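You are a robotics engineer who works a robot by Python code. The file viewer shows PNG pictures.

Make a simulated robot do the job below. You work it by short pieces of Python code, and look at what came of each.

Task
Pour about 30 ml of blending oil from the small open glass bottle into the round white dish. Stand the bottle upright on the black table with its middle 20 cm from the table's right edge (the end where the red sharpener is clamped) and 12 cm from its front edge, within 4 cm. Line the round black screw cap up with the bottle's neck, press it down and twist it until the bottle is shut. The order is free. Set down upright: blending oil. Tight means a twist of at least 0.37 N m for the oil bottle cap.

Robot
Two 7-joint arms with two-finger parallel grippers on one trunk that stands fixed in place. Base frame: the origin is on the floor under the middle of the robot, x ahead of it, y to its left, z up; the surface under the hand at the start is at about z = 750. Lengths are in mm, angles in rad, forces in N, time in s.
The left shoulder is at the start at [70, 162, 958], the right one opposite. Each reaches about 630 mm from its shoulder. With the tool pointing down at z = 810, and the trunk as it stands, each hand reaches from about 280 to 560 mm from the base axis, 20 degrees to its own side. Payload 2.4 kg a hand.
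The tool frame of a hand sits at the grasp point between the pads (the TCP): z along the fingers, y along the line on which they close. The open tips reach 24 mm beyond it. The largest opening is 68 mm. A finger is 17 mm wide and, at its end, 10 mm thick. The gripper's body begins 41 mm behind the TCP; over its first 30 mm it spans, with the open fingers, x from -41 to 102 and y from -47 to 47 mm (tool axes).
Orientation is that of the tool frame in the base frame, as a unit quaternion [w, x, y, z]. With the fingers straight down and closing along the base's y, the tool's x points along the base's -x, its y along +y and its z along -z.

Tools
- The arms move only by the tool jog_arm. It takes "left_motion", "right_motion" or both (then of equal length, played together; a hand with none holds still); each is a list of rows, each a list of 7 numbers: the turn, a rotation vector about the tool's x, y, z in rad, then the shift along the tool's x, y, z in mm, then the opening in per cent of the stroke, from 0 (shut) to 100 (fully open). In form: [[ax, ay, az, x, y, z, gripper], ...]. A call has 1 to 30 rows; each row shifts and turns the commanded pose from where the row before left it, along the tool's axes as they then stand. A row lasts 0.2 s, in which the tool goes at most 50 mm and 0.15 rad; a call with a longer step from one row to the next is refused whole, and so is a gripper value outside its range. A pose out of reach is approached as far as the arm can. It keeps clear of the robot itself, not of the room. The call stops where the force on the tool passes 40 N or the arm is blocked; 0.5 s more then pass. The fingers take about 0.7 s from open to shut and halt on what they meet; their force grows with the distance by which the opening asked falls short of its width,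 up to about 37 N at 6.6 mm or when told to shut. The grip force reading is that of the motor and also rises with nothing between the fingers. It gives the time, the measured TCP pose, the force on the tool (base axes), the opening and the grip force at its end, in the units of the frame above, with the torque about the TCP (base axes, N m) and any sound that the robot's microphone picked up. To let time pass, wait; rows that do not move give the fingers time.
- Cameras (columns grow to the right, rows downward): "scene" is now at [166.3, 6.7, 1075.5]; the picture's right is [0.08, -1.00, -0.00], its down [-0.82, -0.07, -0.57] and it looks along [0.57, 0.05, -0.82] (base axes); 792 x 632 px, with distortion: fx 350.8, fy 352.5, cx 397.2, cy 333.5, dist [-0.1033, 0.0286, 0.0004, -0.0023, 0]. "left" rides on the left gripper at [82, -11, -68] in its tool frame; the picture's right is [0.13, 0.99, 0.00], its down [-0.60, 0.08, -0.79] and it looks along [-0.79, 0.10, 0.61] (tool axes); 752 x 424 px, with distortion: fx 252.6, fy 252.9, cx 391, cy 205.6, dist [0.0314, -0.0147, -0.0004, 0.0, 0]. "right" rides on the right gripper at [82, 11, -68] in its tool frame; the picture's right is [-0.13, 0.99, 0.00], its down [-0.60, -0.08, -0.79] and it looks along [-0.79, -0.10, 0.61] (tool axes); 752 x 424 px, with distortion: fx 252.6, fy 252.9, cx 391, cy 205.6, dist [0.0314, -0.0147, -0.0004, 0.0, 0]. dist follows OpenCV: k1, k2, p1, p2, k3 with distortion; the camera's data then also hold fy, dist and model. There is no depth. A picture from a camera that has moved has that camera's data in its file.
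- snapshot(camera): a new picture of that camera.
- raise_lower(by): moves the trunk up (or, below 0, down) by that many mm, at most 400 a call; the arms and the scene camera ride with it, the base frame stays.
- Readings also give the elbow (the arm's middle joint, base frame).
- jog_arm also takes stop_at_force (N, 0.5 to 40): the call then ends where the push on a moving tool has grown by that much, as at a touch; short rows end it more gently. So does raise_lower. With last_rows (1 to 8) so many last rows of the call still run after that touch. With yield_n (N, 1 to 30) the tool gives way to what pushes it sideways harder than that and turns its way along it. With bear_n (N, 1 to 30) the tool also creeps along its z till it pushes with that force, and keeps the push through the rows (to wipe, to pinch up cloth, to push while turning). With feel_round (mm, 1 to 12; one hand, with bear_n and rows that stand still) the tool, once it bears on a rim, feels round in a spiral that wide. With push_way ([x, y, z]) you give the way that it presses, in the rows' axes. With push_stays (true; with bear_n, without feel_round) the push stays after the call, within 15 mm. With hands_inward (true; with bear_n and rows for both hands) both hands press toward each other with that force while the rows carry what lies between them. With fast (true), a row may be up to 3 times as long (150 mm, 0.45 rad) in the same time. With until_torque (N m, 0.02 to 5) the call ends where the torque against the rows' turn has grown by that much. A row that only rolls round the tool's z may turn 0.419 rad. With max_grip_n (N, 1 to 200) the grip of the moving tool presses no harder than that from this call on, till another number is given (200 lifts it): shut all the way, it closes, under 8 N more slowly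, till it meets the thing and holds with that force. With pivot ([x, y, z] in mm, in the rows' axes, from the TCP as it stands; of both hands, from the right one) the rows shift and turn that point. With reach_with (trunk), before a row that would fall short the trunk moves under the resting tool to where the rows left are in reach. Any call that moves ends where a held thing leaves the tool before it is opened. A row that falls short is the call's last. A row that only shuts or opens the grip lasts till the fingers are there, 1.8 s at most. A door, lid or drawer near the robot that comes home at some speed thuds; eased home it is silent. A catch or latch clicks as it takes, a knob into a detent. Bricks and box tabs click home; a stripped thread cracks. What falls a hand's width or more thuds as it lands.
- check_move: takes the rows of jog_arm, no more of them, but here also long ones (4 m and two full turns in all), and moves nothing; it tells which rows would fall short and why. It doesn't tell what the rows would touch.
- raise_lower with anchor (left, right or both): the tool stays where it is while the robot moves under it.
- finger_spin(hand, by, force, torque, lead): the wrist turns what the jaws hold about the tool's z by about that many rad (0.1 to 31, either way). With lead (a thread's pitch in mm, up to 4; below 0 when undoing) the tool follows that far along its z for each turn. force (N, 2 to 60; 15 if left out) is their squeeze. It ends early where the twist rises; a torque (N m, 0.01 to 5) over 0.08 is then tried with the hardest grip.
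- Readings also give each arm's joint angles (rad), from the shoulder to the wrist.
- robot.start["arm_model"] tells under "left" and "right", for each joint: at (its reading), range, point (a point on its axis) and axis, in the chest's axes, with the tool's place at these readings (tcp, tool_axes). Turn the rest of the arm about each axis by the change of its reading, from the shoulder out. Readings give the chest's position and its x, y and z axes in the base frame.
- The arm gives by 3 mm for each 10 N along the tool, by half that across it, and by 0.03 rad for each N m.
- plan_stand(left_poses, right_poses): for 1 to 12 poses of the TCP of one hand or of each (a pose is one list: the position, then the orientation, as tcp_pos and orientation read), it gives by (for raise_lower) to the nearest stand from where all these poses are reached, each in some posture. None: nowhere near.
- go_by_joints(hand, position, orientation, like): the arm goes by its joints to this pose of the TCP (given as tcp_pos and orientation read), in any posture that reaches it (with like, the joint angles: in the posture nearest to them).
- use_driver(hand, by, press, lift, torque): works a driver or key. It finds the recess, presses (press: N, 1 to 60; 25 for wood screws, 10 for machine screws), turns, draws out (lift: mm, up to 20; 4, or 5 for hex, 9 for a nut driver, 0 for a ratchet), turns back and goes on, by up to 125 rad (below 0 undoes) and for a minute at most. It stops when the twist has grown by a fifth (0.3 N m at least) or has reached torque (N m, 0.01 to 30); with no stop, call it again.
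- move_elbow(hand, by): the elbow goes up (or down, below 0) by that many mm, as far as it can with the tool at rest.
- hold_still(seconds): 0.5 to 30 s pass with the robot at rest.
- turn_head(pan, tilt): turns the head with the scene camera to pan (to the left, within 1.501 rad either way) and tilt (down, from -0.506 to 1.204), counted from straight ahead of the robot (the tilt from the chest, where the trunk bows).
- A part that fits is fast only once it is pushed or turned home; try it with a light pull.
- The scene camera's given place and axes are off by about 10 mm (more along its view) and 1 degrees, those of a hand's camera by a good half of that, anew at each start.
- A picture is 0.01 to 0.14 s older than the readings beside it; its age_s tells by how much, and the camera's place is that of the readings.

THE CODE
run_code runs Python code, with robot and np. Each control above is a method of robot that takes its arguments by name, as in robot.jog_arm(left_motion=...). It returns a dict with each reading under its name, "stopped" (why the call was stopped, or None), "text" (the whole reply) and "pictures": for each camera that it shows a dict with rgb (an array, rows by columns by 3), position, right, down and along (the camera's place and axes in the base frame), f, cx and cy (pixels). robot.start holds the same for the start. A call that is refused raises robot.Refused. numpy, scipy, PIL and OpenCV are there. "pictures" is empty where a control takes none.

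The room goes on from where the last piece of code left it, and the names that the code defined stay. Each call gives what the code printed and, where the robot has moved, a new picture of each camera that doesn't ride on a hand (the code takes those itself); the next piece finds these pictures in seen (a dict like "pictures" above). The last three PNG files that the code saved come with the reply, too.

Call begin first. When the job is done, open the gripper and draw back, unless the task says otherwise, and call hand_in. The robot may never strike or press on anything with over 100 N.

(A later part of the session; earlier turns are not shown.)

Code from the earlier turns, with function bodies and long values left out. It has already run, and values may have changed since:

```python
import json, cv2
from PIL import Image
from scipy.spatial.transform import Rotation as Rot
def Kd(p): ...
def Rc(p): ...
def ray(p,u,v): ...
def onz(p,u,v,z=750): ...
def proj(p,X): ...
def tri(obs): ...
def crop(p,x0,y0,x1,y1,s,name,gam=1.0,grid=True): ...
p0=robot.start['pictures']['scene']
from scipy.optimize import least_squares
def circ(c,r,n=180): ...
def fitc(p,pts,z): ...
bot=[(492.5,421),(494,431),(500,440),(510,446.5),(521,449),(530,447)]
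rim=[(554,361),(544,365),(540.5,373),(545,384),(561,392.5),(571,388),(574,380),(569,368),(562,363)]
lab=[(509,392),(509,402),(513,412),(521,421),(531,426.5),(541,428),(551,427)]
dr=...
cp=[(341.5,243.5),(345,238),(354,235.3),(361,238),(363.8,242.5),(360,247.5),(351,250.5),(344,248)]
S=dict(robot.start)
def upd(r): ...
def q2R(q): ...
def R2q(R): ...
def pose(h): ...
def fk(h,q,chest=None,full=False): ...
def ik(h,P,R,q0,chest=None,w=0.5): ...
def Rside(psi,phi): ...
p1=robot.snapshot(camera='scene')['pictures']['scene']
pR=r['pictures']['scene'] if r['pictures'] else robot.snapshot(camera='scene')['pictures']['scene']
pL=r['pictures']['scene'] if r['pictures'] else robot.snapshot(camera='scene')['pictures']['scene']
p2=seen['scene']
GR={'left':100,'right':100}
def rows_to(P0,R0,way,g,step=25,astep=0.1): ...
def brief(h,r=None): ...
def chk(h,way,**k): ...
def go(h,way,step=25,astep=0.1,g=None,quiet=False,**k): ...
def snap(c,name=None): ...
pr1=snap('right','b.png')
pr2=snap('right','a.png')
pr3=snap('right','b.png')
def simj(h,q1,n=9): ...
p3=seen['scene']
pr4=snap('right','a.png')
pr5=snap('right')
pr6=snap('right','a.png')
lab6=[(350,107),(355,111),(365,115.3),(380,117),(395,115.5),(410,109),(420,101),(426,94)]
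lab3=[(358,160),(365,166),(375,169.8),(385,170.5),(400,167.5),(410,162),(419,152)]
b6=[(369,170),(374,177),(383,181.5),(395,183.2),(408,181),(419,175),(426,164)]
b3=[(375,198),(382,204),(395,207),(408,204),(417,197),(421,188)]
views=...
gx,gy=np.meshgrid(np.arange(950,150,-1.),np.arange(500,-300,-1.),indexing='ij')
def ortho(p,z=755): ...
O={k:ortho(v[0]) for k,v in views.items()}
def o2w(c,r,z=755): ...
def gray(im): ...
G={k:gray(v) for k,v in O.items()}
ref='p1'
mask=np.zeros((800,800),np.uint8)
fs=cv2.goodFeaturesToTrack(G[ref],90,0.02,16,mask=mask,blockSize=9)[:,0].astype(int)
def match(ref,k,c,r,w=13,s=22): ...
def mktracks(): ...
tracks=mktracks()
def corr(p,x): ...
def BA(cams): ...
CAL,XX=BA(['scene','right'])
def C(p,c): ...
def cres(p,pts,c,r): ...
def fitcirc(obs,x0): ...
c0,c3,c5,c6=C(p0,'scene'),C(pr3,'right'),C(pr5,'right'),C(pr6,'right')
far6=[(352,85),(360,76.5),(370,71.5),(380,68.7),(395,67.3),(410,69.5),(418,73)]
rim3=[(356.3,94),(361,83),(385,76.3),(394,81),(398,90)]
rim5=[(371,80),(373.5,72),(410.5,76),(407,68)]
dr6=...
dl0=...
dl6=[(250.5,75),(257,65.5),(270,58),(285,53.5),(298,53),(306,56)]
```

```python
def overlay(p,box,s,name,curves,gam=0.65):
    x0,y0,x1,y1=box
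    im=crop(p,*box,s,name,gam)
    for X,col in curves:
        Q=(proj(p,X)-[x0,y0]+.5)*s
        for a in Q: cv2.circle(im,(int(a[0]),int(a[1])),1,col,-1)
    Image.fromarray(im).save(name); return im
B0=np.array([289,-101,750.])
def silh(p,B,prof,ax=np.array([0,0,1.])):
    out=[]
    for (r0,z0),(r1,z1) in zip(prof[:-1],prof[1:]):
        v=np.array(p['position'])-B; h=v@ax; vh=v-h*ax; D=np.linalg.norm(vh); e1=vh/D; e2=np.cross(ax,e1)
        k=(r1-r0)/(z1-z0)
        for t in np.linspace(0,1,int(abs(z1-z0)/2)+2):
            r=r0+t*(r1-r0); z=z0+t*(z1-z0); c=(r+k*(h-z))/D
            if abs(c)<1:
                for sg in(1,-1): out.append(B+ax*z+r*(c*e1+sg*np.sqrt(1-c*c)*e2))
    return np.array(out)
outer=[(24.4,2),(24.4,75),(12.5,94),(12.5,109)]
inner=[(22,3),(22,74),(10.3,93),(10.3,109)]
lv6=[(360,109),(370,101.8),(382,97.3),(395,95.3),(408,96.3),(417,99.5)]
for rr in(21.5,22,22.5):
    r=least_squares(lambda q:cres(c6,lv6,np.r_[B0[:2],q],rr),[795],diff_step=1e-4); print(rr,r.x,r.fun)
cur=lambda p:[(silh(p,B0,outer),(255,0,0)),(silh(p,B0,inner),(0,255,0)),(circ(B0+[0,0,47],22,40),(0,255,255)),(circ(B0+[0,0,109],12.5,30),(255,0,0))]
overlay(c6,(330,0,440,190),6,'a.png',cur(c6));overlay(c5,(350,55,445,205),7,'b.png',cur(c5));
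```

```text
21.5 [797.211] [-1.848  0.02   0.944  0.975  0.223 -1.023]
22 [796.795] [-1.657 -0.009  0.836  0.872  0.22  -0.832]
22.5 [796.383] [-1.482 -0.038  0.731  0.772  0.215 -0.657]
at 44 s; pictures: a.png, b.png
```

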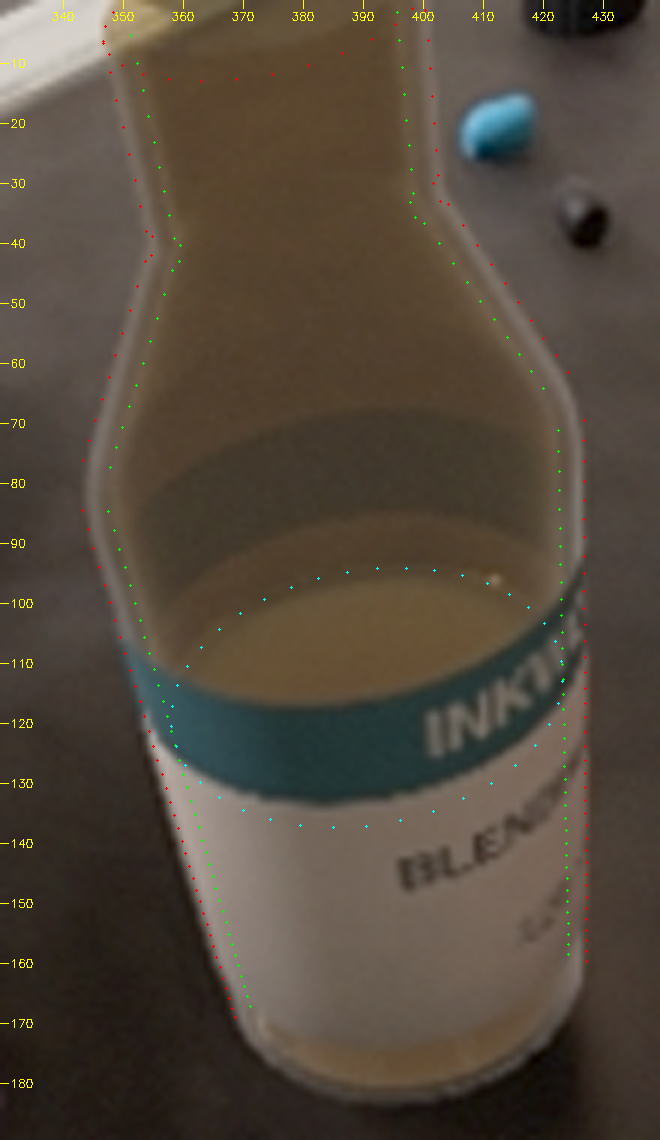

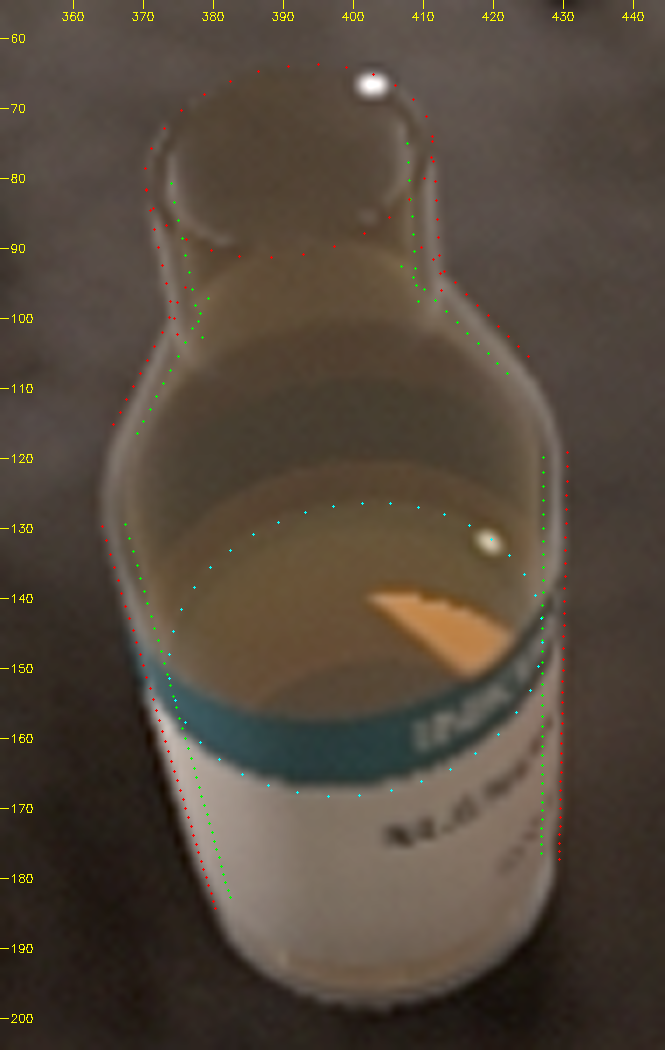

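```python
inner=[(21.4,3),(21.4,74),(10.2,93),(10.2,109)]
zs=np.arange(3.1,109,0.2); rs=np.interp(zs,[z for r,z in inner],[r for r,z in inner])
def retained(th,head=0):
    th=np.radians(th)
    # plane through the lip; height h = z cos - u sin ; u toward the pour side
    hl=109*np.cos(th)-10.2*np.sin(th)
    if th>np.pi/2: hl=93*np.cos(th)-10.2*np.sin(th)
    u=np.clip((zs*np.cos(th)-hl-head)/np.sin(th)/rs,-1,1)
    return (rs**2*(np.arccos(u)-u*np.sqrt(1-u*u))).sum()*0.2/1000
for th in range(68,92,2): print(th,round(retained(th),1),round(retained(th,1),1),round(retained(th,2),1))
PSI=50; d=np.array([np.cos(np.radians(PSI)),np.sin(np.radians(PSI)),0]); RG=Rside(PSI,8)
G0=np.array([289,-101,797.])
go('right',[(G0-70*d,RG)],step=10,astep=0.04)
go('right',[(G0-35*d,RG)],step=10,astep=0.04,stop_at_force=5)
pr7=snap('right','a.png')
```

```text
68 100.9 103.2 105.4
70 96.8 99.4 101.9
72 91.8 94.8 97.6
74 85.6 88.9 92.2
76 78.3 81.9 85.5
78 70.5 74.2 78.0
80 62.5 66.2 70.0
82 54.4 58.1 61.9
84 46.3 50.0 53.8
86 38.3 42.0 45.7
88 30.7 34.2 37.8
90 23.4 26.7 30.1
right t 44.9 P [ 244.8 -156.   797.7] z [ 0.638  0.757 -0.143] x [0.09  0.112 0.99 ] F [-0.2, 0.0, -0.4] T [0.03, 0.01, 0.04] w 68.2 0.0 
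   q [-0.576, 0.433, 0.185, 1.929, -1.042, 0.869, -1.836] elb [-67.5, -268.0, 909.0] stopped None
    ["right joints allow a turn about the tool's z of: [6.283, -1.222]"]
right t 46.8 P [ 265.6 -128.5  797.2] z [ 0.634  0.76  -0.139] x [0.091 0.105 0.99 ] F [0.2, 0.1, -0.9] T [0.01, -0.02, -0.02] w 68.2 0.0 
   q [-0.482, 0.424, 0.07, 1.932, -1.129, 0.778, -1.766] elb [-51.1, -262.8, 894.9] stopped None
    ["right joints allow a turn about the tool's z of: [6.283, -1.396]"]
at 47 s; pictures: scene, a.png
```

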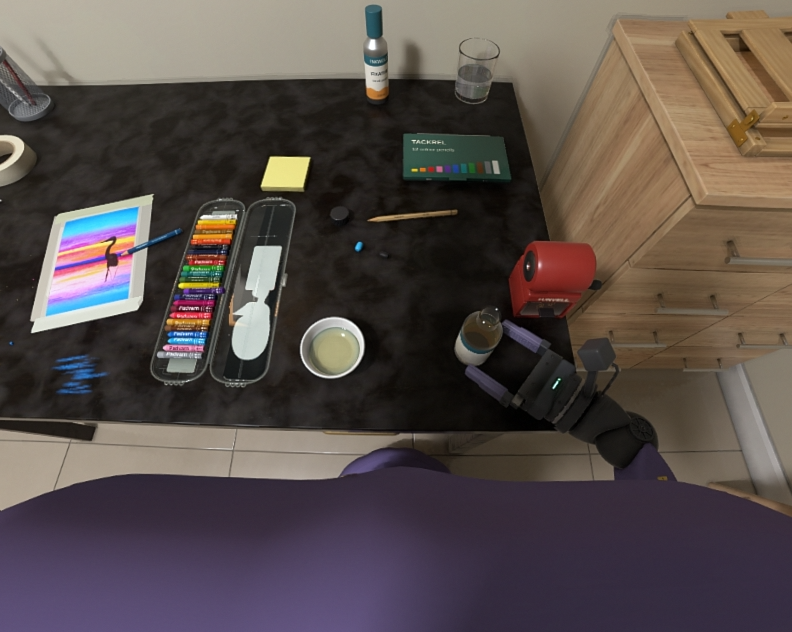

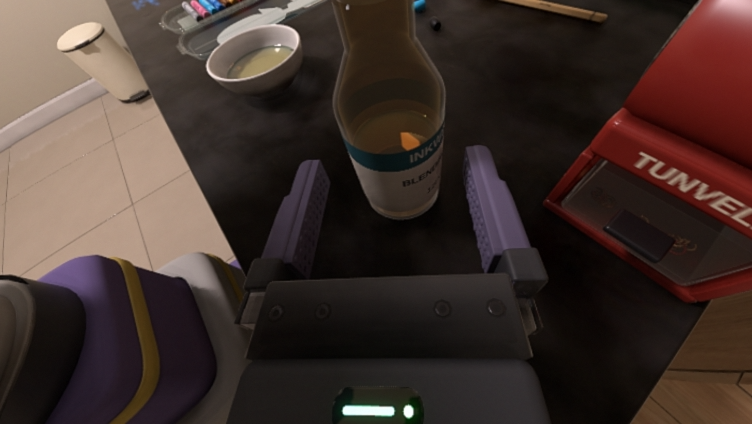

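```python
pr7c=C(pr7,'right')
go('right',[(G0,RG)],step=8,astep=0.04,stop_at_force=4)
def weigh(h,n=1,s=30):
    out=[]
    for i in range(n):
        r=upd(robot.hold_still(seconds=s)); out.append(r[h+'_mean force'])
    print('mean',out); return np.mean(out,0)
F_empty=weigh('right',1)
pr8=snap('right','a.png')
def grip(h,g,n=3,**k):
    GR[h]=g
    r=upd(robot.jog_arm(**{h+'_motion':[[0,0,0,0,0,0,g]]*n},**k)); brief(h,r); return r
r=grip('right',0,max_grip_n=30)
pr9=snap('right','b.png')
```

```text
right t 48.6 P [290.3 -99.6 796.2] z [ 0.634  0.76  -0.139] x [0.091 0.105 0.99 ] F [-0.1, -0.2, 0.0] T [0.0, 0.01, 0.01] w 68.2 0.1 
   q [-0.361, 0.414, -0.052, 1.913, -1.23, 0.684, -1.677] elb [-30.0, -256.5, 884.7] stopped None
    ["right joints allow a turn about the tool's z of: [6.283, -1.396]"]
mean [[0.0, 0.04, -0.01]]
right t 80.2 P [ 290.6 -100.6  796.3] z [ 0.634  0.761 -0.139] x [0.094 0.103 0.99 ] F [0.2, 0.3, 4.3] T [0.0, -0.02, 0.02] w 46.8 27.9 
   q [-0.361, 0.415, -0.052, 1.915, -1.232, 0.682, -1.672] elb [-30.0, -256.5, 884.7] stopped None
    ["right joints allow a turn about the tool's z of: [6.283, -1.396]"]
at 80 s; pictures: scene, a.png, b.png
```

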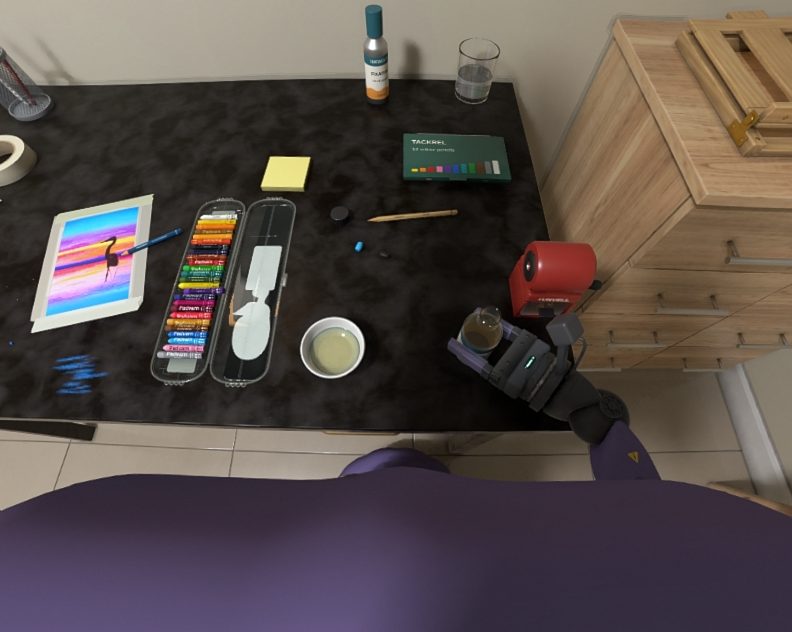

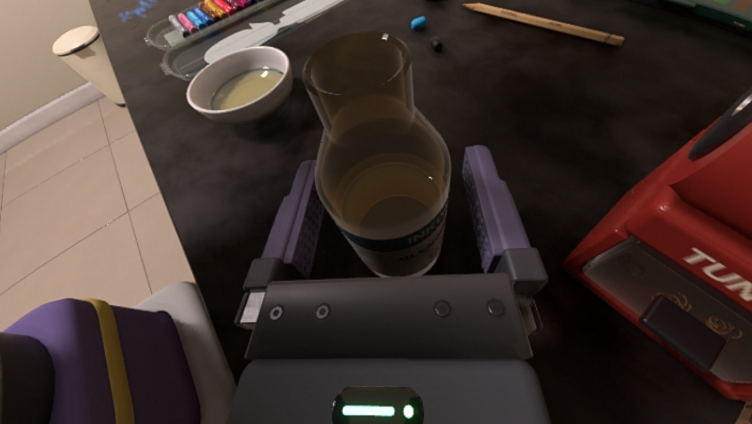

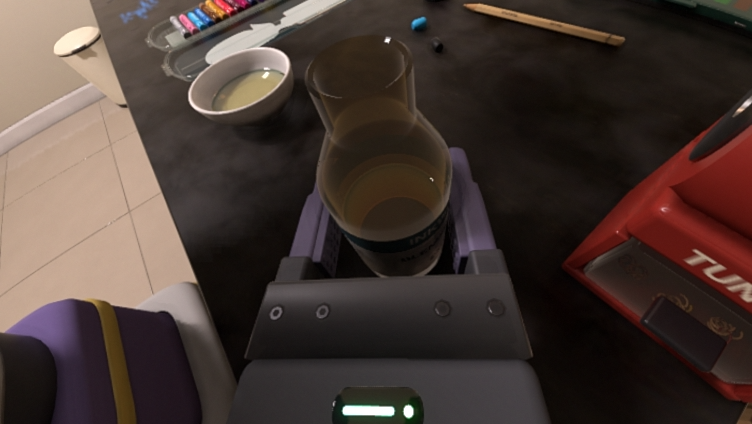

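```python
Pg,Rg=pose('right')
bt=Rg.T@(B0-Pg); ba=Rg.T@np.array([0,0,1.]); print('bottle base in tool',bt,ba)
go('right',[(Pg+[0,0,15],Rg)],step=5)
go('right',[(Pg+[0,10,60],Rg)],step=8)
PW,RW=pose('right')
pr10=snap('right','a.png')
F_full=weigh('right',3)
def Rdown(az,lean=0):
    # tool x azimuth az; fingers lean toward -x side by lean
    return Rside(az,90+lean)
brief('left')
wayL=[([400,200,1050],Rdown(140)),([300,210,930],Rdown(105,10)),([262,205,830],Rdown(100,20))]
chk('left',wayL,step=30)
```

```text
bottle base in tool [-46.04   -0.699   5.12 ] [ 0.99  -0.006 -0.139]
right t 81.2 P [ 289.2 -101.3  813.1] z [ 0.634  0.761 -0.139] x [0.094 0.103 0.99 ] F [0.4, -0.3, 0.0] T [0.03, -0.01, 0.02] w 47.6 0.1 
   q [-0.384, 0.457, -0.049, 1.997, -1.26, 0.644, -1.59] elb [-31.8, -267.9, 891.8] stopped None
    ["right joints allow a turn about the tool's z of: [6.283, -1.396]"]
right t 83.0 P [291.3 -91.3 855.9] z [ 0.636  0.76  -0.137] x [0.088 0.105 0.991] F [-0.2, -0.2, -1.4] T [0.01, 0.0, -0.01] w 46.7 29.7 
   q [-0.391, 0.574, -0.091, 2.199, -1.424, 0.504, -1.304] elb [-26.2, -289.5, 900.1] stopped None
    ["right joints allow a turn about the tool's z of: [6.283, -1.745]"]
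mean [[-0.02, 0.07, -1.51], [-0.03, -0.02, -1.46], [0.01, -0.01, -1.5]]
left t 173.0 P [ 435.4  130.6 1152. ] z [ 0.002  0.002 -1.   ] x [-1.     0.    -0.002] F [-0.3, 0.3, -0.9] T [0.02, 0.05, 0.05] w 68.1 0.1 
   q [2.255, 0.298, -1.665, 0.773, 1.909, -2.011, 0.524] elb [248.1, 210.9, 1215.4] stopped None
18 every row is in reach
at 173 s; pictures: scene, a.png
```

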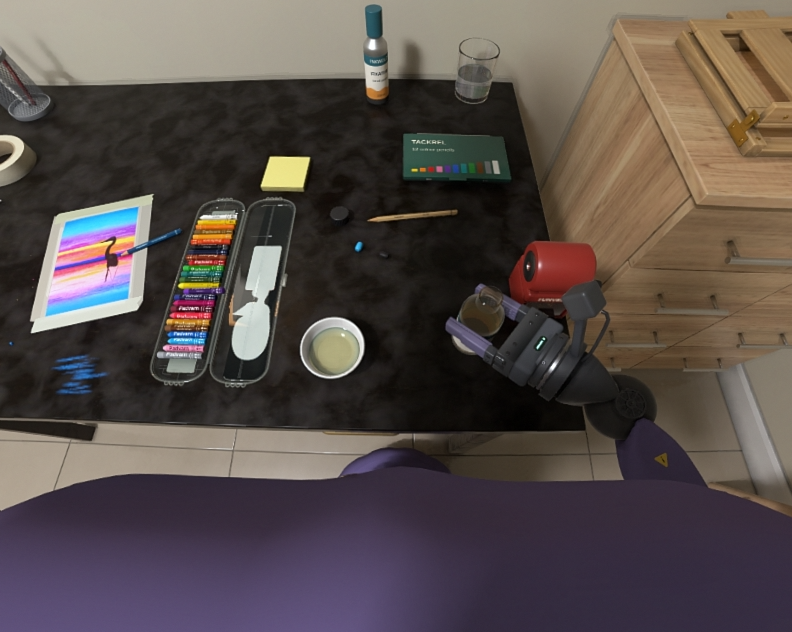

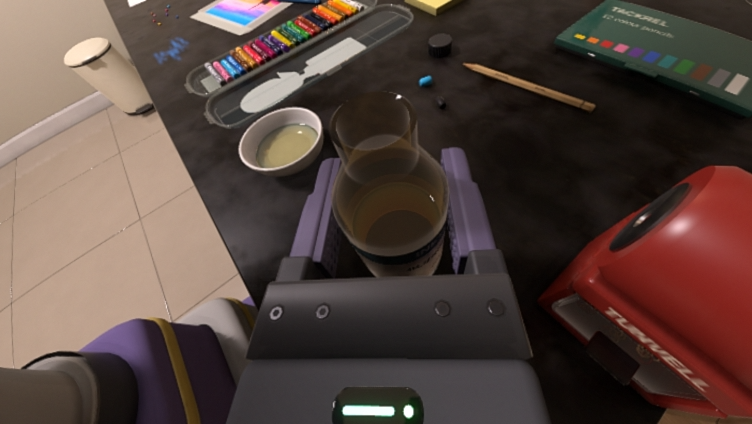

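```python
c9,c10=C(pr9,'right'),C(pr10,'right')
def botcurves(p,B,ax):
    e1=np.cross(ax,[1,0,0.]); e1/=np.linalg.norm(e1); e2=np.cross(ax,e1); a=np.linspace(0,2*np.pi,50)[:,None]
    cc=lambda z,r: B+ax*z+r*(np.cos(a)*e1+np.sin(a)*e2)
    return [(silh(p,B,outer,ax),(255,0,0)),(cc(109,12.5),(255,0,0)),(cc(64.5,24.4),(0,255,255))]
outer=[(24.0,2),(24.0,75),(12.5,94),(12.5,109)]
P,R=pose('right')
overlay(c9,(290,20,480,290),4,'a.png',botcurves(c9,B0,np.array([0,0,1.])))
overlay(c10,(290,20,480,290),4,'b.png',botcurves(c10,P+R@(bt-17*ba),R@ba));
```

```text
at 173 s; pictures: a.png, b.png
```

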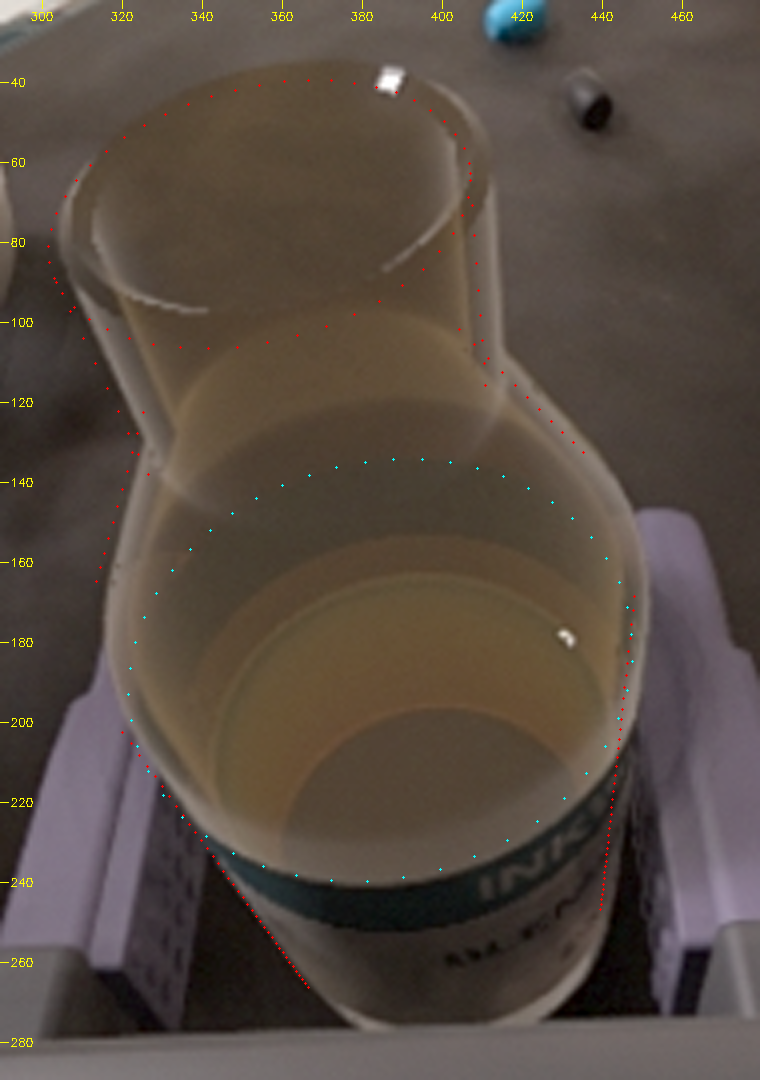

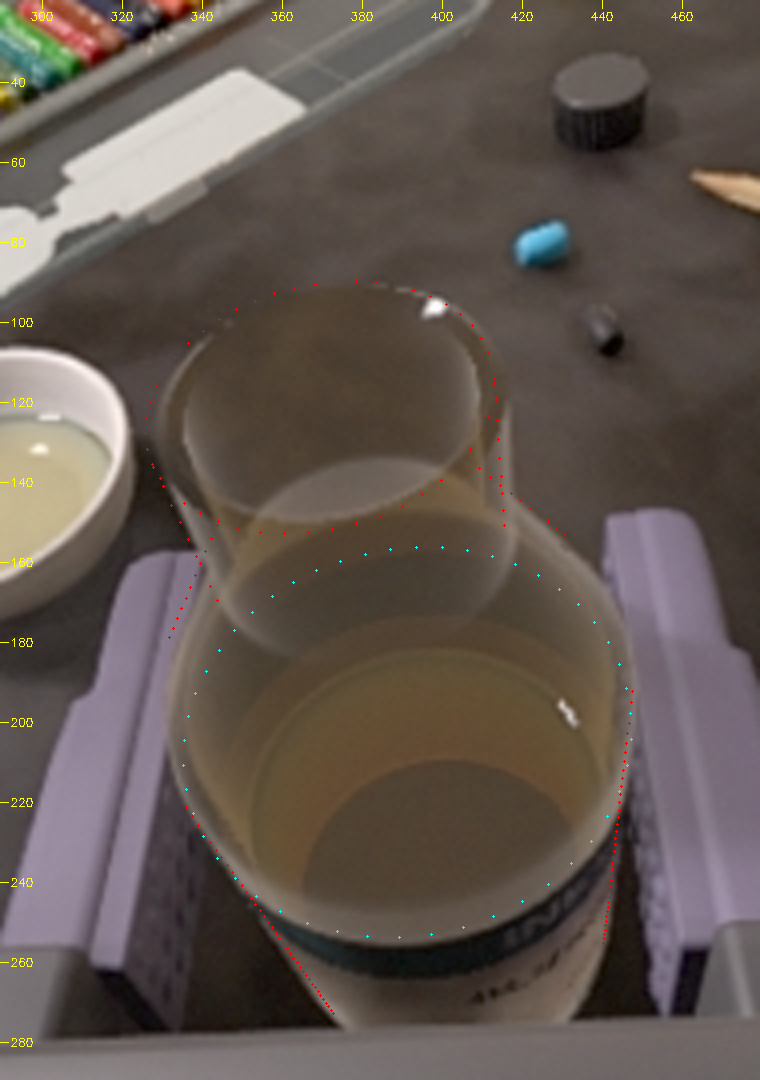

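```python
r=upd(robot.raise_lower(by=-46,stop_at_force=3)); brief('right',r); print(S['chest position'])
pr11=snap('right','a.png')
```

```text
right t 176.4 P [291.2 -90.4 813.6] z [ 0.635  0.761 -0.134] x [0.086 0.103 0.991] F [0.1, 0.3, -1.7] T [0.01, 0.03, 0.01] w 46.7 29.3 
   q [-0.384, 0.634, -0.122, 2.225, -1.384, 0.435, -1.328] elb [-21.4, -301.3, 862.1] stopped the force on the tool changed by as much as was asked; the commanded pose is now the measured one
    ['stopped: the force on the tool changed by as much as was asked; the commanded pose is now the measured one']
[39.0, 0.4, 1048.5]
at 176 s; pictures: scene, a.png
```

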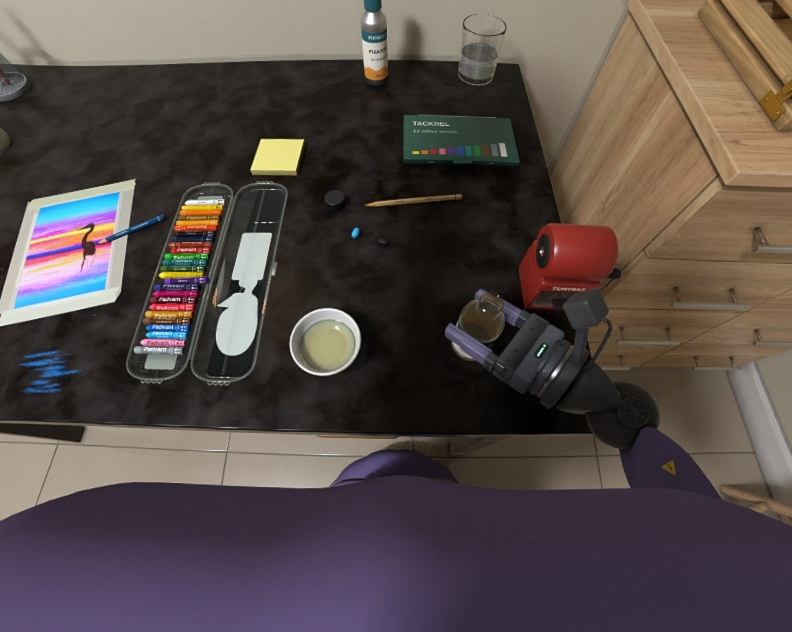

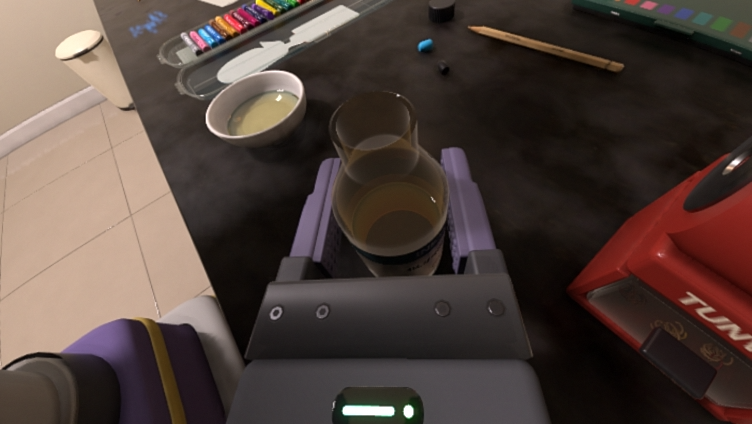

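```python
P,R=pose('right')
go('right',[(P+[0,0,-0.7],R)])
r=grip('right',100,max_grip_n=200)
r=upd(robot.raise_lower(by=44,anchor='right')); brief('right',r); print(S['chest position'])
go('right',[([291,-90.5,799],RG)],step=5)
pr12=snap('right','a.png')
r=grip('right',0,n=5)
r=grip('right',0,n=3)
pr13=snap('right','b.png')
```

```text
right t 176.6 P [291.1 -90.2 813.6] z [ 0.637  0.759 -0.135] x [0.087 0.103 0.991] F [0.0, 0.2, -0.9] T [0.02, -0.04, 0.01] w 46.7 29.8 
   q [-0.384, 0.634, -0.122, 2.225, -1.386, 0.435, -1.328] elb [-21.4, -301.3, 862.1] stopped None
    ["right joints allow a turn about the tool's z of: [6.283, -1.571]"]
right t 177.6 P [292.3 -88.3 812.3] z [ 0.636  0.76  -0.136] x [0.089 0.102 0.991] F [0.0, -0.4, 0.0] T [0.03, 0.02, 0.0] w 68.1 0.1 
   q [-0.38, 0.632, -0.127, 2.222, -1.389, 0.433, -1.325] elb [-22.3, -297.9, 862.8] stopped None
    ["right joints allow a turn about the tool's z of: [6.283, -1.571]"]
right t 178.9 P [292.5 -88.8 812.1] z [ 0.636  0.76  -0.134] x [0.088 0.102 0.991] F [-0.1, 0.4, -1.1] T [0.0, 0.01, -0.01] w 68.1 0.1 
   q [-0.356, 0.476, -0.124, 1.995, -1.257, 0.574, -1.602] elb [-27.2, -268.2, 888.8] stopped None
[31.4, -0.6, 1093.0]
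right t 179.9 P [291.8 -91.6 800.6] z [ 0.635  0.761 -0.136] x [0.089 0.104 0.991] F [-0.5, -0.1, 0.0] T [-0.03, 0.0, 0.0] w 68.1 0.1 
   q [-0.354, 0.44, -0.11, 1.93, -1.218, 0.62, -1.682] elb [-26.9, -263.2, 886.1] stopped None
    ["right joints allow a turn about the tool's z of: [6.283, -1.396]"]
right t 181.4 P [288.3 -91.9 799.8] z [ 0.634  0.76  -0.141] x [0.086 0.112 0.99 ] F [-1.1, 0.0, 2.2] T [-0.04, -0.06, -0.01] w 46.5 36.9 
   q [-0.356, 0.449, -0.112, 1.939, -1.227, 0.613, -1.674] elb [-24.5, -264.6, 885.5] stopped None
    ["right joints allow a turn about the tool's z of: [6.283, -1.396]"]
right t 182.1 P [288.3 -91.9 799.8] z [ 0.634  0.76  -0.141] x [0.086 0.112 0.99 ] F [-0.8, 0.1, 3.1] T [-0.05, -0.02, 0.01] w 46.5 37.3 
   q [-0.356, 0.449, -0.112, 1.939, -1.227, 0.613, -1.674] elb [-24.5, -264.6, 885.5] stopped None
    ["right joints allow a turn about the tool's z of: [6.283, -1.396]"]
at 182 s; pictures: scene, a.png, b.png
```

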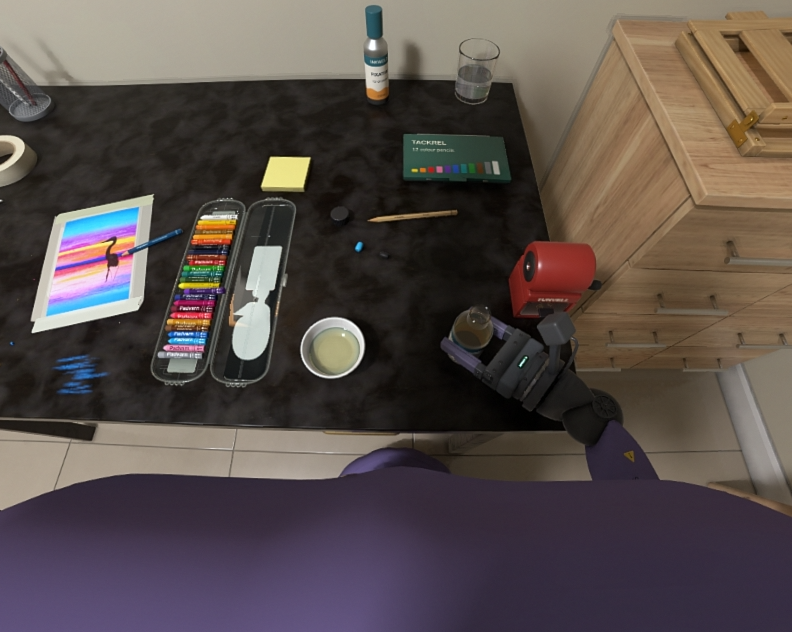

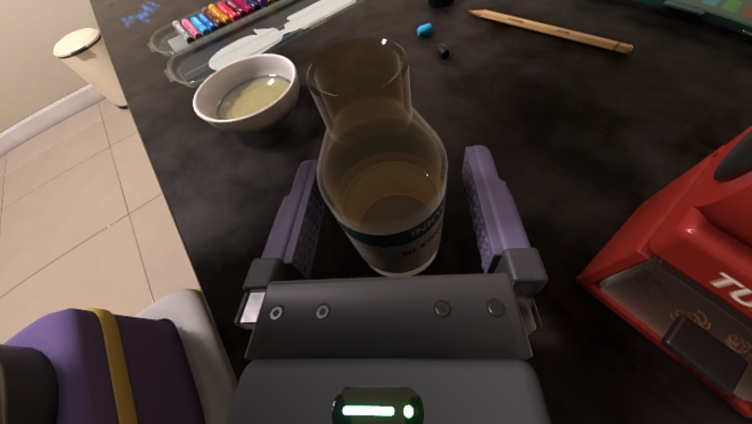

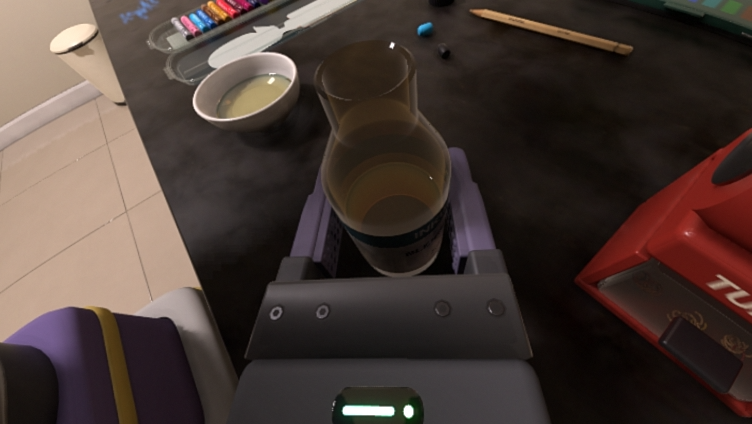

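```python
Pg,Rg=pose('right')
go('right',[(Pg+[0,0,12],Rg)],step=4)
pr14=snap('right')
print(np.abs(pr14['rgb'][40:270,330:430].astype(int)-pr13['rgb'][40:270,330:430]).mean())
if S['right_grasp_force']>30:
    go('right',[(np.array([293,-70,850]),Rg)],step=8)
    pr15=snap('right'); crop(pr15,290,20,480,290,4,'a.png',0.65)
    go('left',wayL[:2],step=25)
    pl1=snap('left','b.png')
```

```text
right t 183.0 P [291.  -92.3 810.2] z [ 0.633  0.761 -0.143] x [0.089 0.112 0.99 ] F [0.0, -0.1, -2.1] T [0.02, -0.01, 0.01] w 46.5 36.9 
   q [-0.367, 0.485, -0.113, 1.997, -1.251, 0.579, -1.609] elb [-25.5, -271.0, 893.9] stopped None
    ["right joints allow a turn about the tool's z of: [6.283, -1.396]"]
4.486275362318841
right t 184.6 P [292.  -68.4 852.7] z [ 0.634  0.762 -0.131] x [0.082 0.102 0.991] F [-0.2, 0.2, -0.9] T [0.02, 0.0, 0.01] w 46.5 36.7 
   q [-0.332, 0.602, -0.232, 2.194, -1.508, 0.389, -1.253] elb [-14.6, -294.8, 900.2] stopped None
    ["right joints allow a turn about the tool's z of: [6.283, -1.745]"]
left t 188.6 P [297.6 211.4 930. ] z [ 0.044 -0.169 -0.985] x [-0.258  0.95  -0.175] F [0.5, 0.2, -0.1] T [-0.01, -0.01, 0.0] w 68.1 0.0 
   q [1.897, 1.349, -1.81, 2.222, 1.667, -1.36, -0.45] elb [122.2, 388.5, 1100.1] stopped None
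    ["left joints allow a turn about the tool's z of: [2.443, -3.316]"]
at 189 s; pictures: scene, a.png, b.png
```

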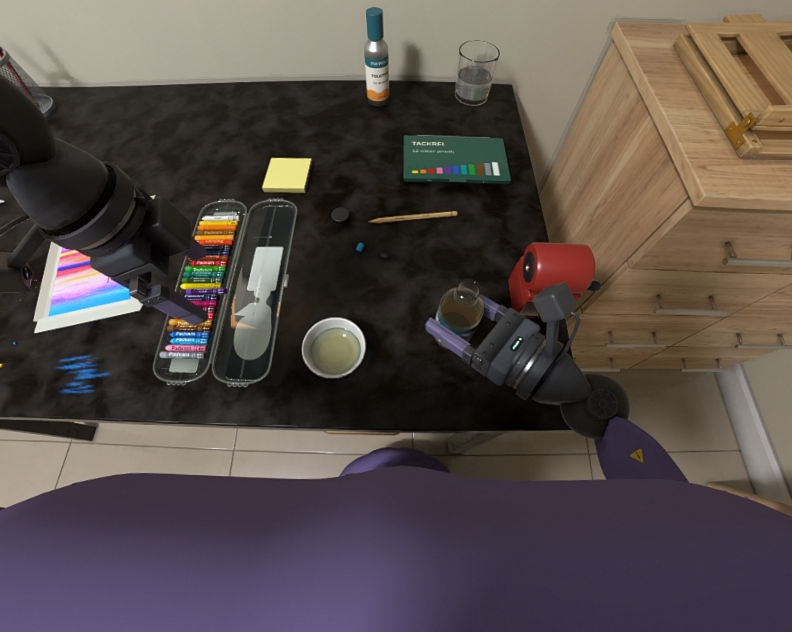

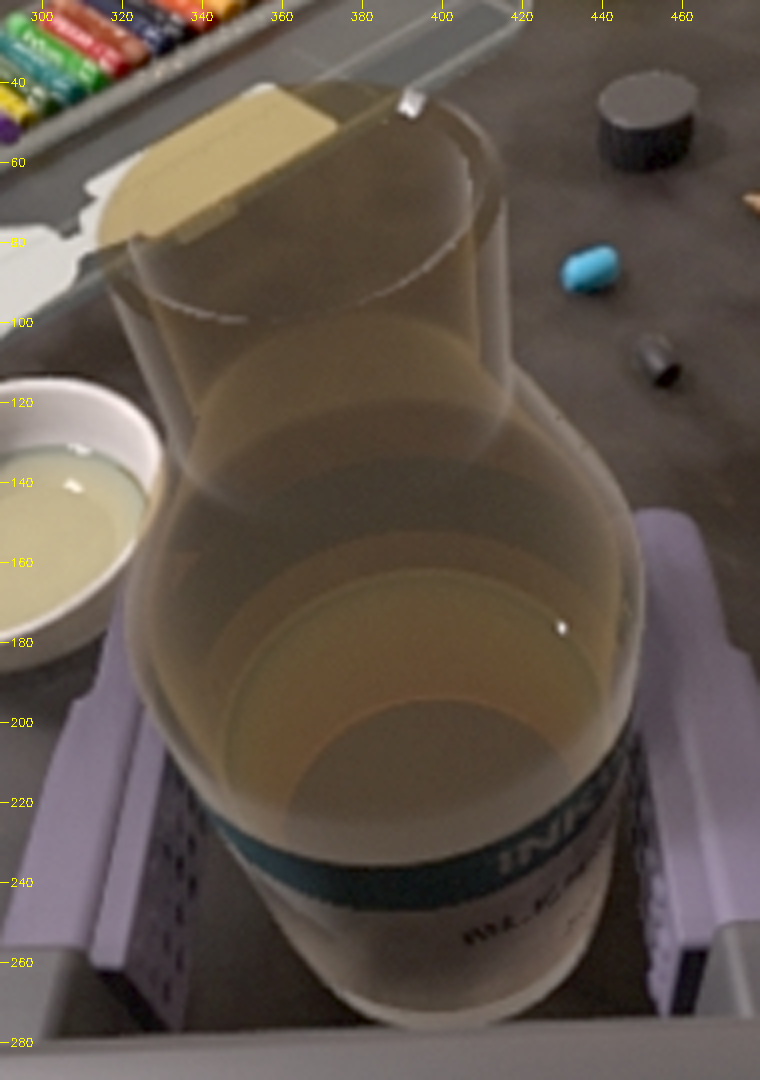

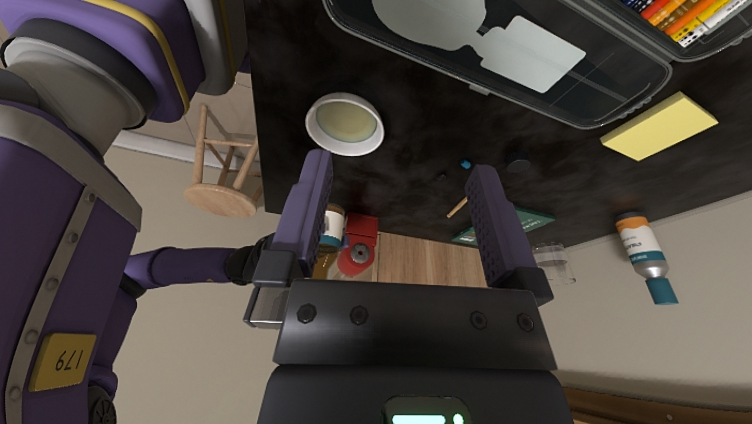

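```python
def toolcam(p,h):
    P,R=pose(h); q=dict(C(p,h)); q['position']=R.T@(q['position']-P)
    for k in('right','down','along'): q[k]=R.T@q[k]
    return q
def ring(B,ax,z,r,n=720):
    e1=np.cross(ax,[0,1,0.3]); e1/=np.linalg.norm(e1); e2=np.cross(ax,e1); a=np.linspace(0,2*np.pi,n)[:,None]
    return B+ax*z+r*(np.cos(a)*e1+np.sin(a)*e2)
def rres(p,pts,X):
    Q=proj(p,X); out=[]
    for x in np.array(pts,float):
        dd=np.linalg.norm(Q-x,axis=1); i=dd[:-1].argmin(); t=Q[i+1]-Q[i-1 if i else -2]; t/=np.linalg.norm(t)
        out.append(np.array([t[1],-t[0]])@(x-Q[i]))
    return np.array(out)
tc=toolcam(pr15,'right'); print(tc['position'])
rimO=[(313.8,78),(320,62),(340,47.5),(372,39.5),(395,42),(410,51),(416,66)]
rimI=[(322,80),(330,94),(347,99.5),(370,97),(395,87),(406,72)]
labT=[(340,219),(355,230),(370,234.5),(385,235.5),(405,233),(425,224),(440,210),(395,133.5)]
labB=[(370,267),(382,273.5),(398,276),(415,273.5),(430,264)]
def f(x):
    ax=np.array([1,x[3],x[4]]); ax/=np.linalg.norm(ax); B=x[:3]
    return np.r_[rres(tc,rimO,ring(B,ax,109,12.5)),rres(tc,rimI,ring(B,ax,109,x[5])),rres(tc,labT,ring(B,ax,64.5,24.3)),0.5*rres(tc,labB,ring(B,ax,2.5,23.8))]
r=least_squares(f,[-49,0,6,0,-.14,10.3],diff_step=1e-3); print(r.x,r.fun.round(1))
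print('expected axis',Rg.T@[0,0,1])
bt=r.x[:3].copy(); ba=np.array([1,r.x[3],r.x[4]]); ba/=np.linalg.norm(ba)
print('base height at grasp',(Pg+Rg@bt))
lv=[(346,207),(352,187),(368,169),(395,161.5),(420,167),(435,179)]
for rr in(21,21.4,21.8):
    q=least_squares(lambda z:rres(tc,lv,ring(bt,ba,z[0],rr)),[47],diff_step=1e-3); print(rr,q.x,q.fun.round(1))
```

```text
[ 86.439  11.637 -72.033]
[-48.149  -0.387   7.435   0.011  -0.154  10.387] [ 0.9 -0.4 -0.3 -0.3 -0.4  0.1  0.4  0.5 -0.9 -0.4  0.9 -0.3  0.3  0.3
 -0.2  0.1  0.4 -0.2 -0.5 -0.3  0.9 -0.9 -0.   0.8  0.6  0.2]
expected axis [ 0.99   0.006 -0.141]
base height at grasp [288.567 -91.396 751.082]
21 [48.86] [ 0.3  1.5  0.1  0.1 -0.5 -1.8]
21.4 [48.19] [ 0.8  1.6 -0.1 -0.1 -0.6 -1.4]
21.8 [47.523] [ 1.3  1.6 -0.3 -0.4 -0.6 -1.1]
at 189 s; pictures: none, as the robot has not moved
```

```python
ba=np.array([0.99,0.008,-0.147]); ba/=np.linalg.norm(ba); bt=np.array([-48.5,-0.3,7.2])
bu=np.array([0,0,1.])-ba*ba[2]; bu/=np.linalg.norm(bu)
Bt=np.array([ba,np.cross(bu,ba),bu]).T   # bottle frame in tool
lipT=bt+109*ba+12.5*bu
DISH=np.array([280.7,87.5,0])
def pourpose(th,back,z,psi=None):
    psi=PSI if psi is None else psi
    dd=np.array([np.cos(np.radians(psi)),np.sin(np.radians(psi)),0])
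    R=Rside(psi,th)@Bt.T; L=DISH-back*dd+[0,0,z]
    return L-R@lipT,R
def tilt():
    P,R=pose('right'); a=R@ba
    return round(float(np.degrees(np.arccos(a[2]))),2),(P+R@lipT).round(1)
wayP=[pourpose(20,85,895),pourpose(45,40,865),pourpose(65,12,830),pourpose(76,5,812),pourpose(92,5,803)]
for w in wayP: print(w[0])
chk('right',wayP,step=30,astep=0.08)
q=np.array(S['right_joint angles'])
for w in wayP:
    q,e=ik('right',*w,q); print(q,round(e,2),fk('right',q,full=True)[2][3].round())
go('left',[([262,215,840],Rdown(100,20))],step=15)
pl2=snap('left','b.png')
```

```text
[205.26   -2.263 842.924]
[221.981  17.664 831.434]
[234.586  32.686 815.984]
[238.071  36.839 809.62 ]
[239.173  38.153 817.584]
23 right hand would fall short: row 5, 10, 11, 12, 13, 14, 15, 16, 17, 18, 19, 20, 21, 22, 23 (row 5: joint 4 at its end (1 is at the shoulder); short by 9.0 mm and 0.035 rad; another posture of the arm reaches the last pose; with reach_with the robot looks for a place from which the rows are in reach)
[-0.652  0.083 -0.307  2.513 -2.586  0.91  -0.819] 2.21 [-102. -173.  903.]
[ 1.086  0.586 -1.801  2.474 -2.862  1.321  1.096] 1.95 [ 218. -272.  970.]
[ 1.168  0.364 -1.691  2.211 -2.372  1.461  0.989] 0.0 [ 246. -222.  978.]
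[ 1.191  0.256 -1.655  2.036 -2.16   1.542  0.911] 0.0 [ 254. -196.  981.]
[ 1.224  0.109 -1.604  1.793 -1.894  1.715  0.816] 0.0 [ 261. -161.  988.]
left t 190.4 P [262.3 215.5 839.5] z [ 0.056 -0.334 -0.941] x [-0.159  0.927 -0.338] F [-0.1, -0.2, 0.9] T [-0.01, -0.01, -0.04] w 68.1 0.0 
   q [1.607, 1.492, -1.96, 2.231, 1.511, -0.939, -0.723] elb [88.3, 399.8, 1081.8] stopped None
    ["left joints allow a turn about the tool's z of: [2.269, -3.665]"]
at 190 s; pictures: scene, b.png
```

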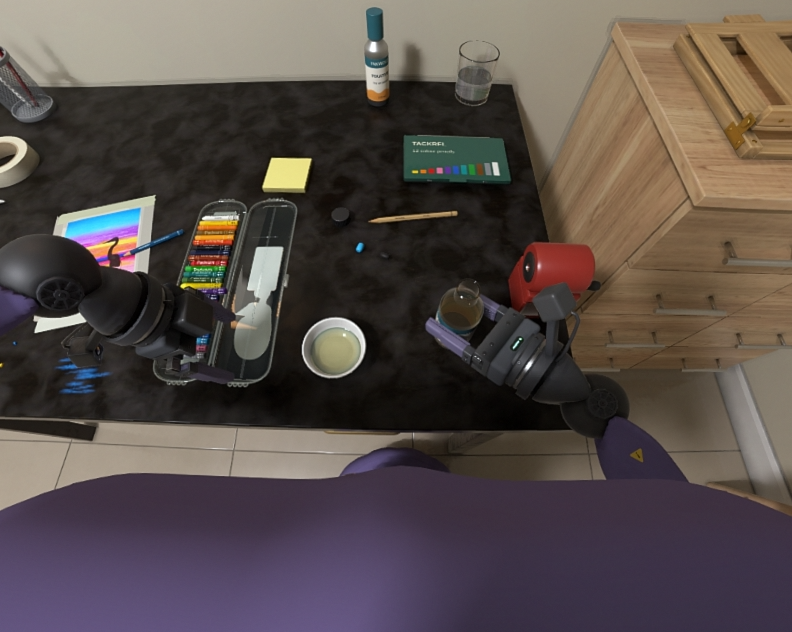

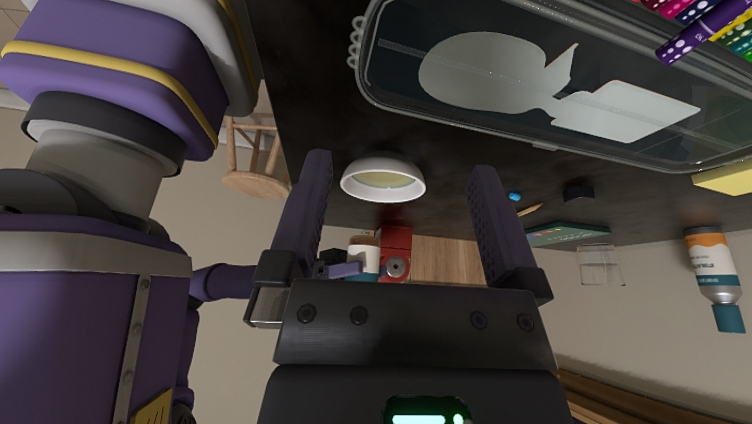

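```python
def Rb(psi,th): return Rside(psi,th)@Bt.T
for psi in(65,80,95):
    W=[(np.array([305,-20,845.]),Rb((50+psi)/2,8)),(np.array([300,0,840.]),Rb(psi,30)),pourpose(55,15,850,psi),pourpose(76,5,812,psi),pourpose(92,5,803,psi)]
    print(psi); chk('right',W,step=30,astep=0.08)
    q=np.array(S['right_joint angles']); P0,R0=pose('right')
    for w in W:
        for t in(.25,.5,.75,1):
            q,e=ik('right',P0+(w[0]-P0)*t,R0@Rot.from_rotvec(t*Rot.from_matrix(R0.T@w[1]).as_rotvec()).as_matrix(),q)
        P0,R0=w
        print(w[0].round(),q,round(e,2),fk('right',q,full=True)[2][3].round())
```

```text
65
24 every row is in reach
[305. -20. 845.] [-0.094  0.471 -0.361  2.139 -2.007  0.653 -0.808] 0.0 [  25. -261.  876.]
[300.   0. 840.] [ 0.145  0.4   -0.481  2.206 -2.354  1.19  -0.441] 0.0 [  76. -243.  870.]
[250.  23. 826.] [ 0.275  0.232 -0.769  2.273 -2.712  1.745 -0.142] 0.0 [ 103. -198.  864.]
[253.  28. 810.] [ 0.539  0.126 -0.977  2.008 -2.647  2.007  0.041] 0.0 [ 159. -169.  882.]
[253.  29. 818.] [ 0.948  0.097 -1.313  1.781 -2.2    2.007  0.37 ] 0.0 [ 228. -159.  939.]
80
25 every row is in reach
[305. -20. 845.] [ 0.015  0.578 -0.433  2.074 -1.776  0.663 -0.937] 0.0 [  49. -282.  886.]
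[300.   0. 840.] [ 0.352  0.553 -0.619  2.074 -2.013  1.134 -0.63 ] 0.0 [ 117. -274.  894.]
[268.  17. 826.] [ 0.52   0.395 -0.87   2.156 -2.374  1.598 -0.251] 0.0 [ 152. -234.  892.]
[269.  22. 810.] [ 0.682  0.204 -1.045  1.947 -2.466  1.907 -0.146] 0.0 [ 186. -187.  901.]
[269.  24. 818.] [ 0.96   0.105 -1.302  1.756 -2.249  2.007  0.059] 0.0 [ 230. -161.  941.]
95
28 every row is in reach
[305. -20. 845.] [ 0.107  0.612 -0.468  1.997 -1.582  0.753 -1.087] 0.0 [  68. -289.  892.]
[300.   0. 840.] [ 0.521  0.572 -0.716  1.913 -1.742  1.21  -0.903] 0.0 [ 147. -276.  910.]
[287.  16. 826.] [ 0.703  0.434 -0.952  1.989 -2.131  1.518 -0.509] 0.0 [ 184. -242.  916.]
[286.  22. 810.] [ 0.841  0.252 -1.148  1.856 -2.3    1.788 -0.358] 0.0 [ 212. -197.  925.]
[286.  23. 818.] [ 0.952  0.095 -1.269  1.718 -2.328  2.007 -0.271] 0.0 [ 230. -159.  941.]
at 190 s; pictures: scene
```

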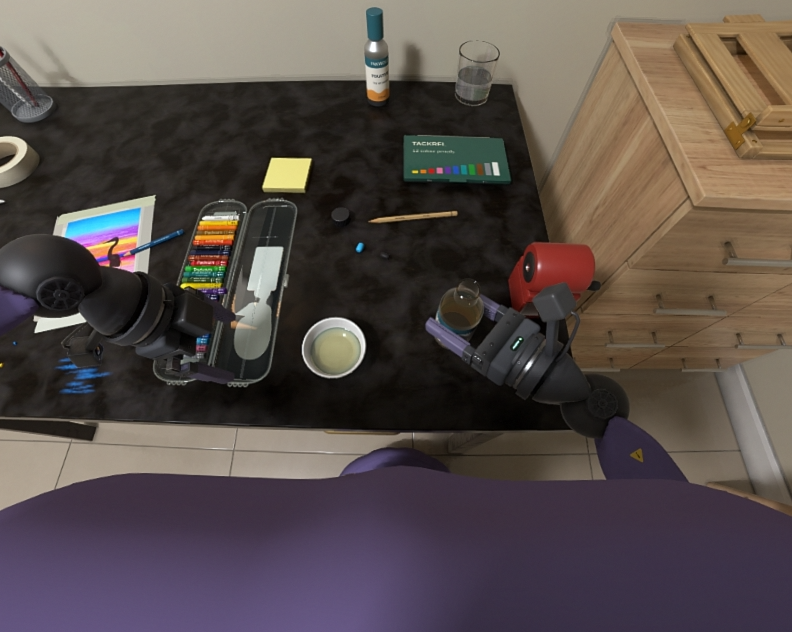

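```python
PW,RW=pose('right')
F_full2=weigh('right',4)
PSI=75
W=[(np.array([303,-22,845.]),Rb(62,8)),(np.array([298,-2,840.]),Rb(PSI,30))]
go('right',W,step=10,astep=0.04); print(tilt())
pr16=snap('right','a.png'); pl3=snap('left','b.png')
```

```text
mean [[0.01, 0.0, -1.54], [-0.04, -0.02, -1.49], [0.02, 0.0, -1.51], [0.03, 0.03, -1.5]]
right t 315.2 P [297.6  -4.5 838.8] z [ 0.203  0.754 -0.625] x [0.161 0.604 0.781] F [0.2, 0.2, -0.9] T [-0.02, 0.02, 0.01] w 46.5 36.9 
   q [0.269, 0.56, -0.585, 2.159, -2.126, 1.115, -0.525] elb [100.5, -276.7, 891.2] stopped None
    ["right joints allow a turn about the tool's z of: [3.142, -3.84]"]
(30.24, array([308.7,  35. , 884.3]))
at 315 s; pictures: scene, a.png, b.png
```

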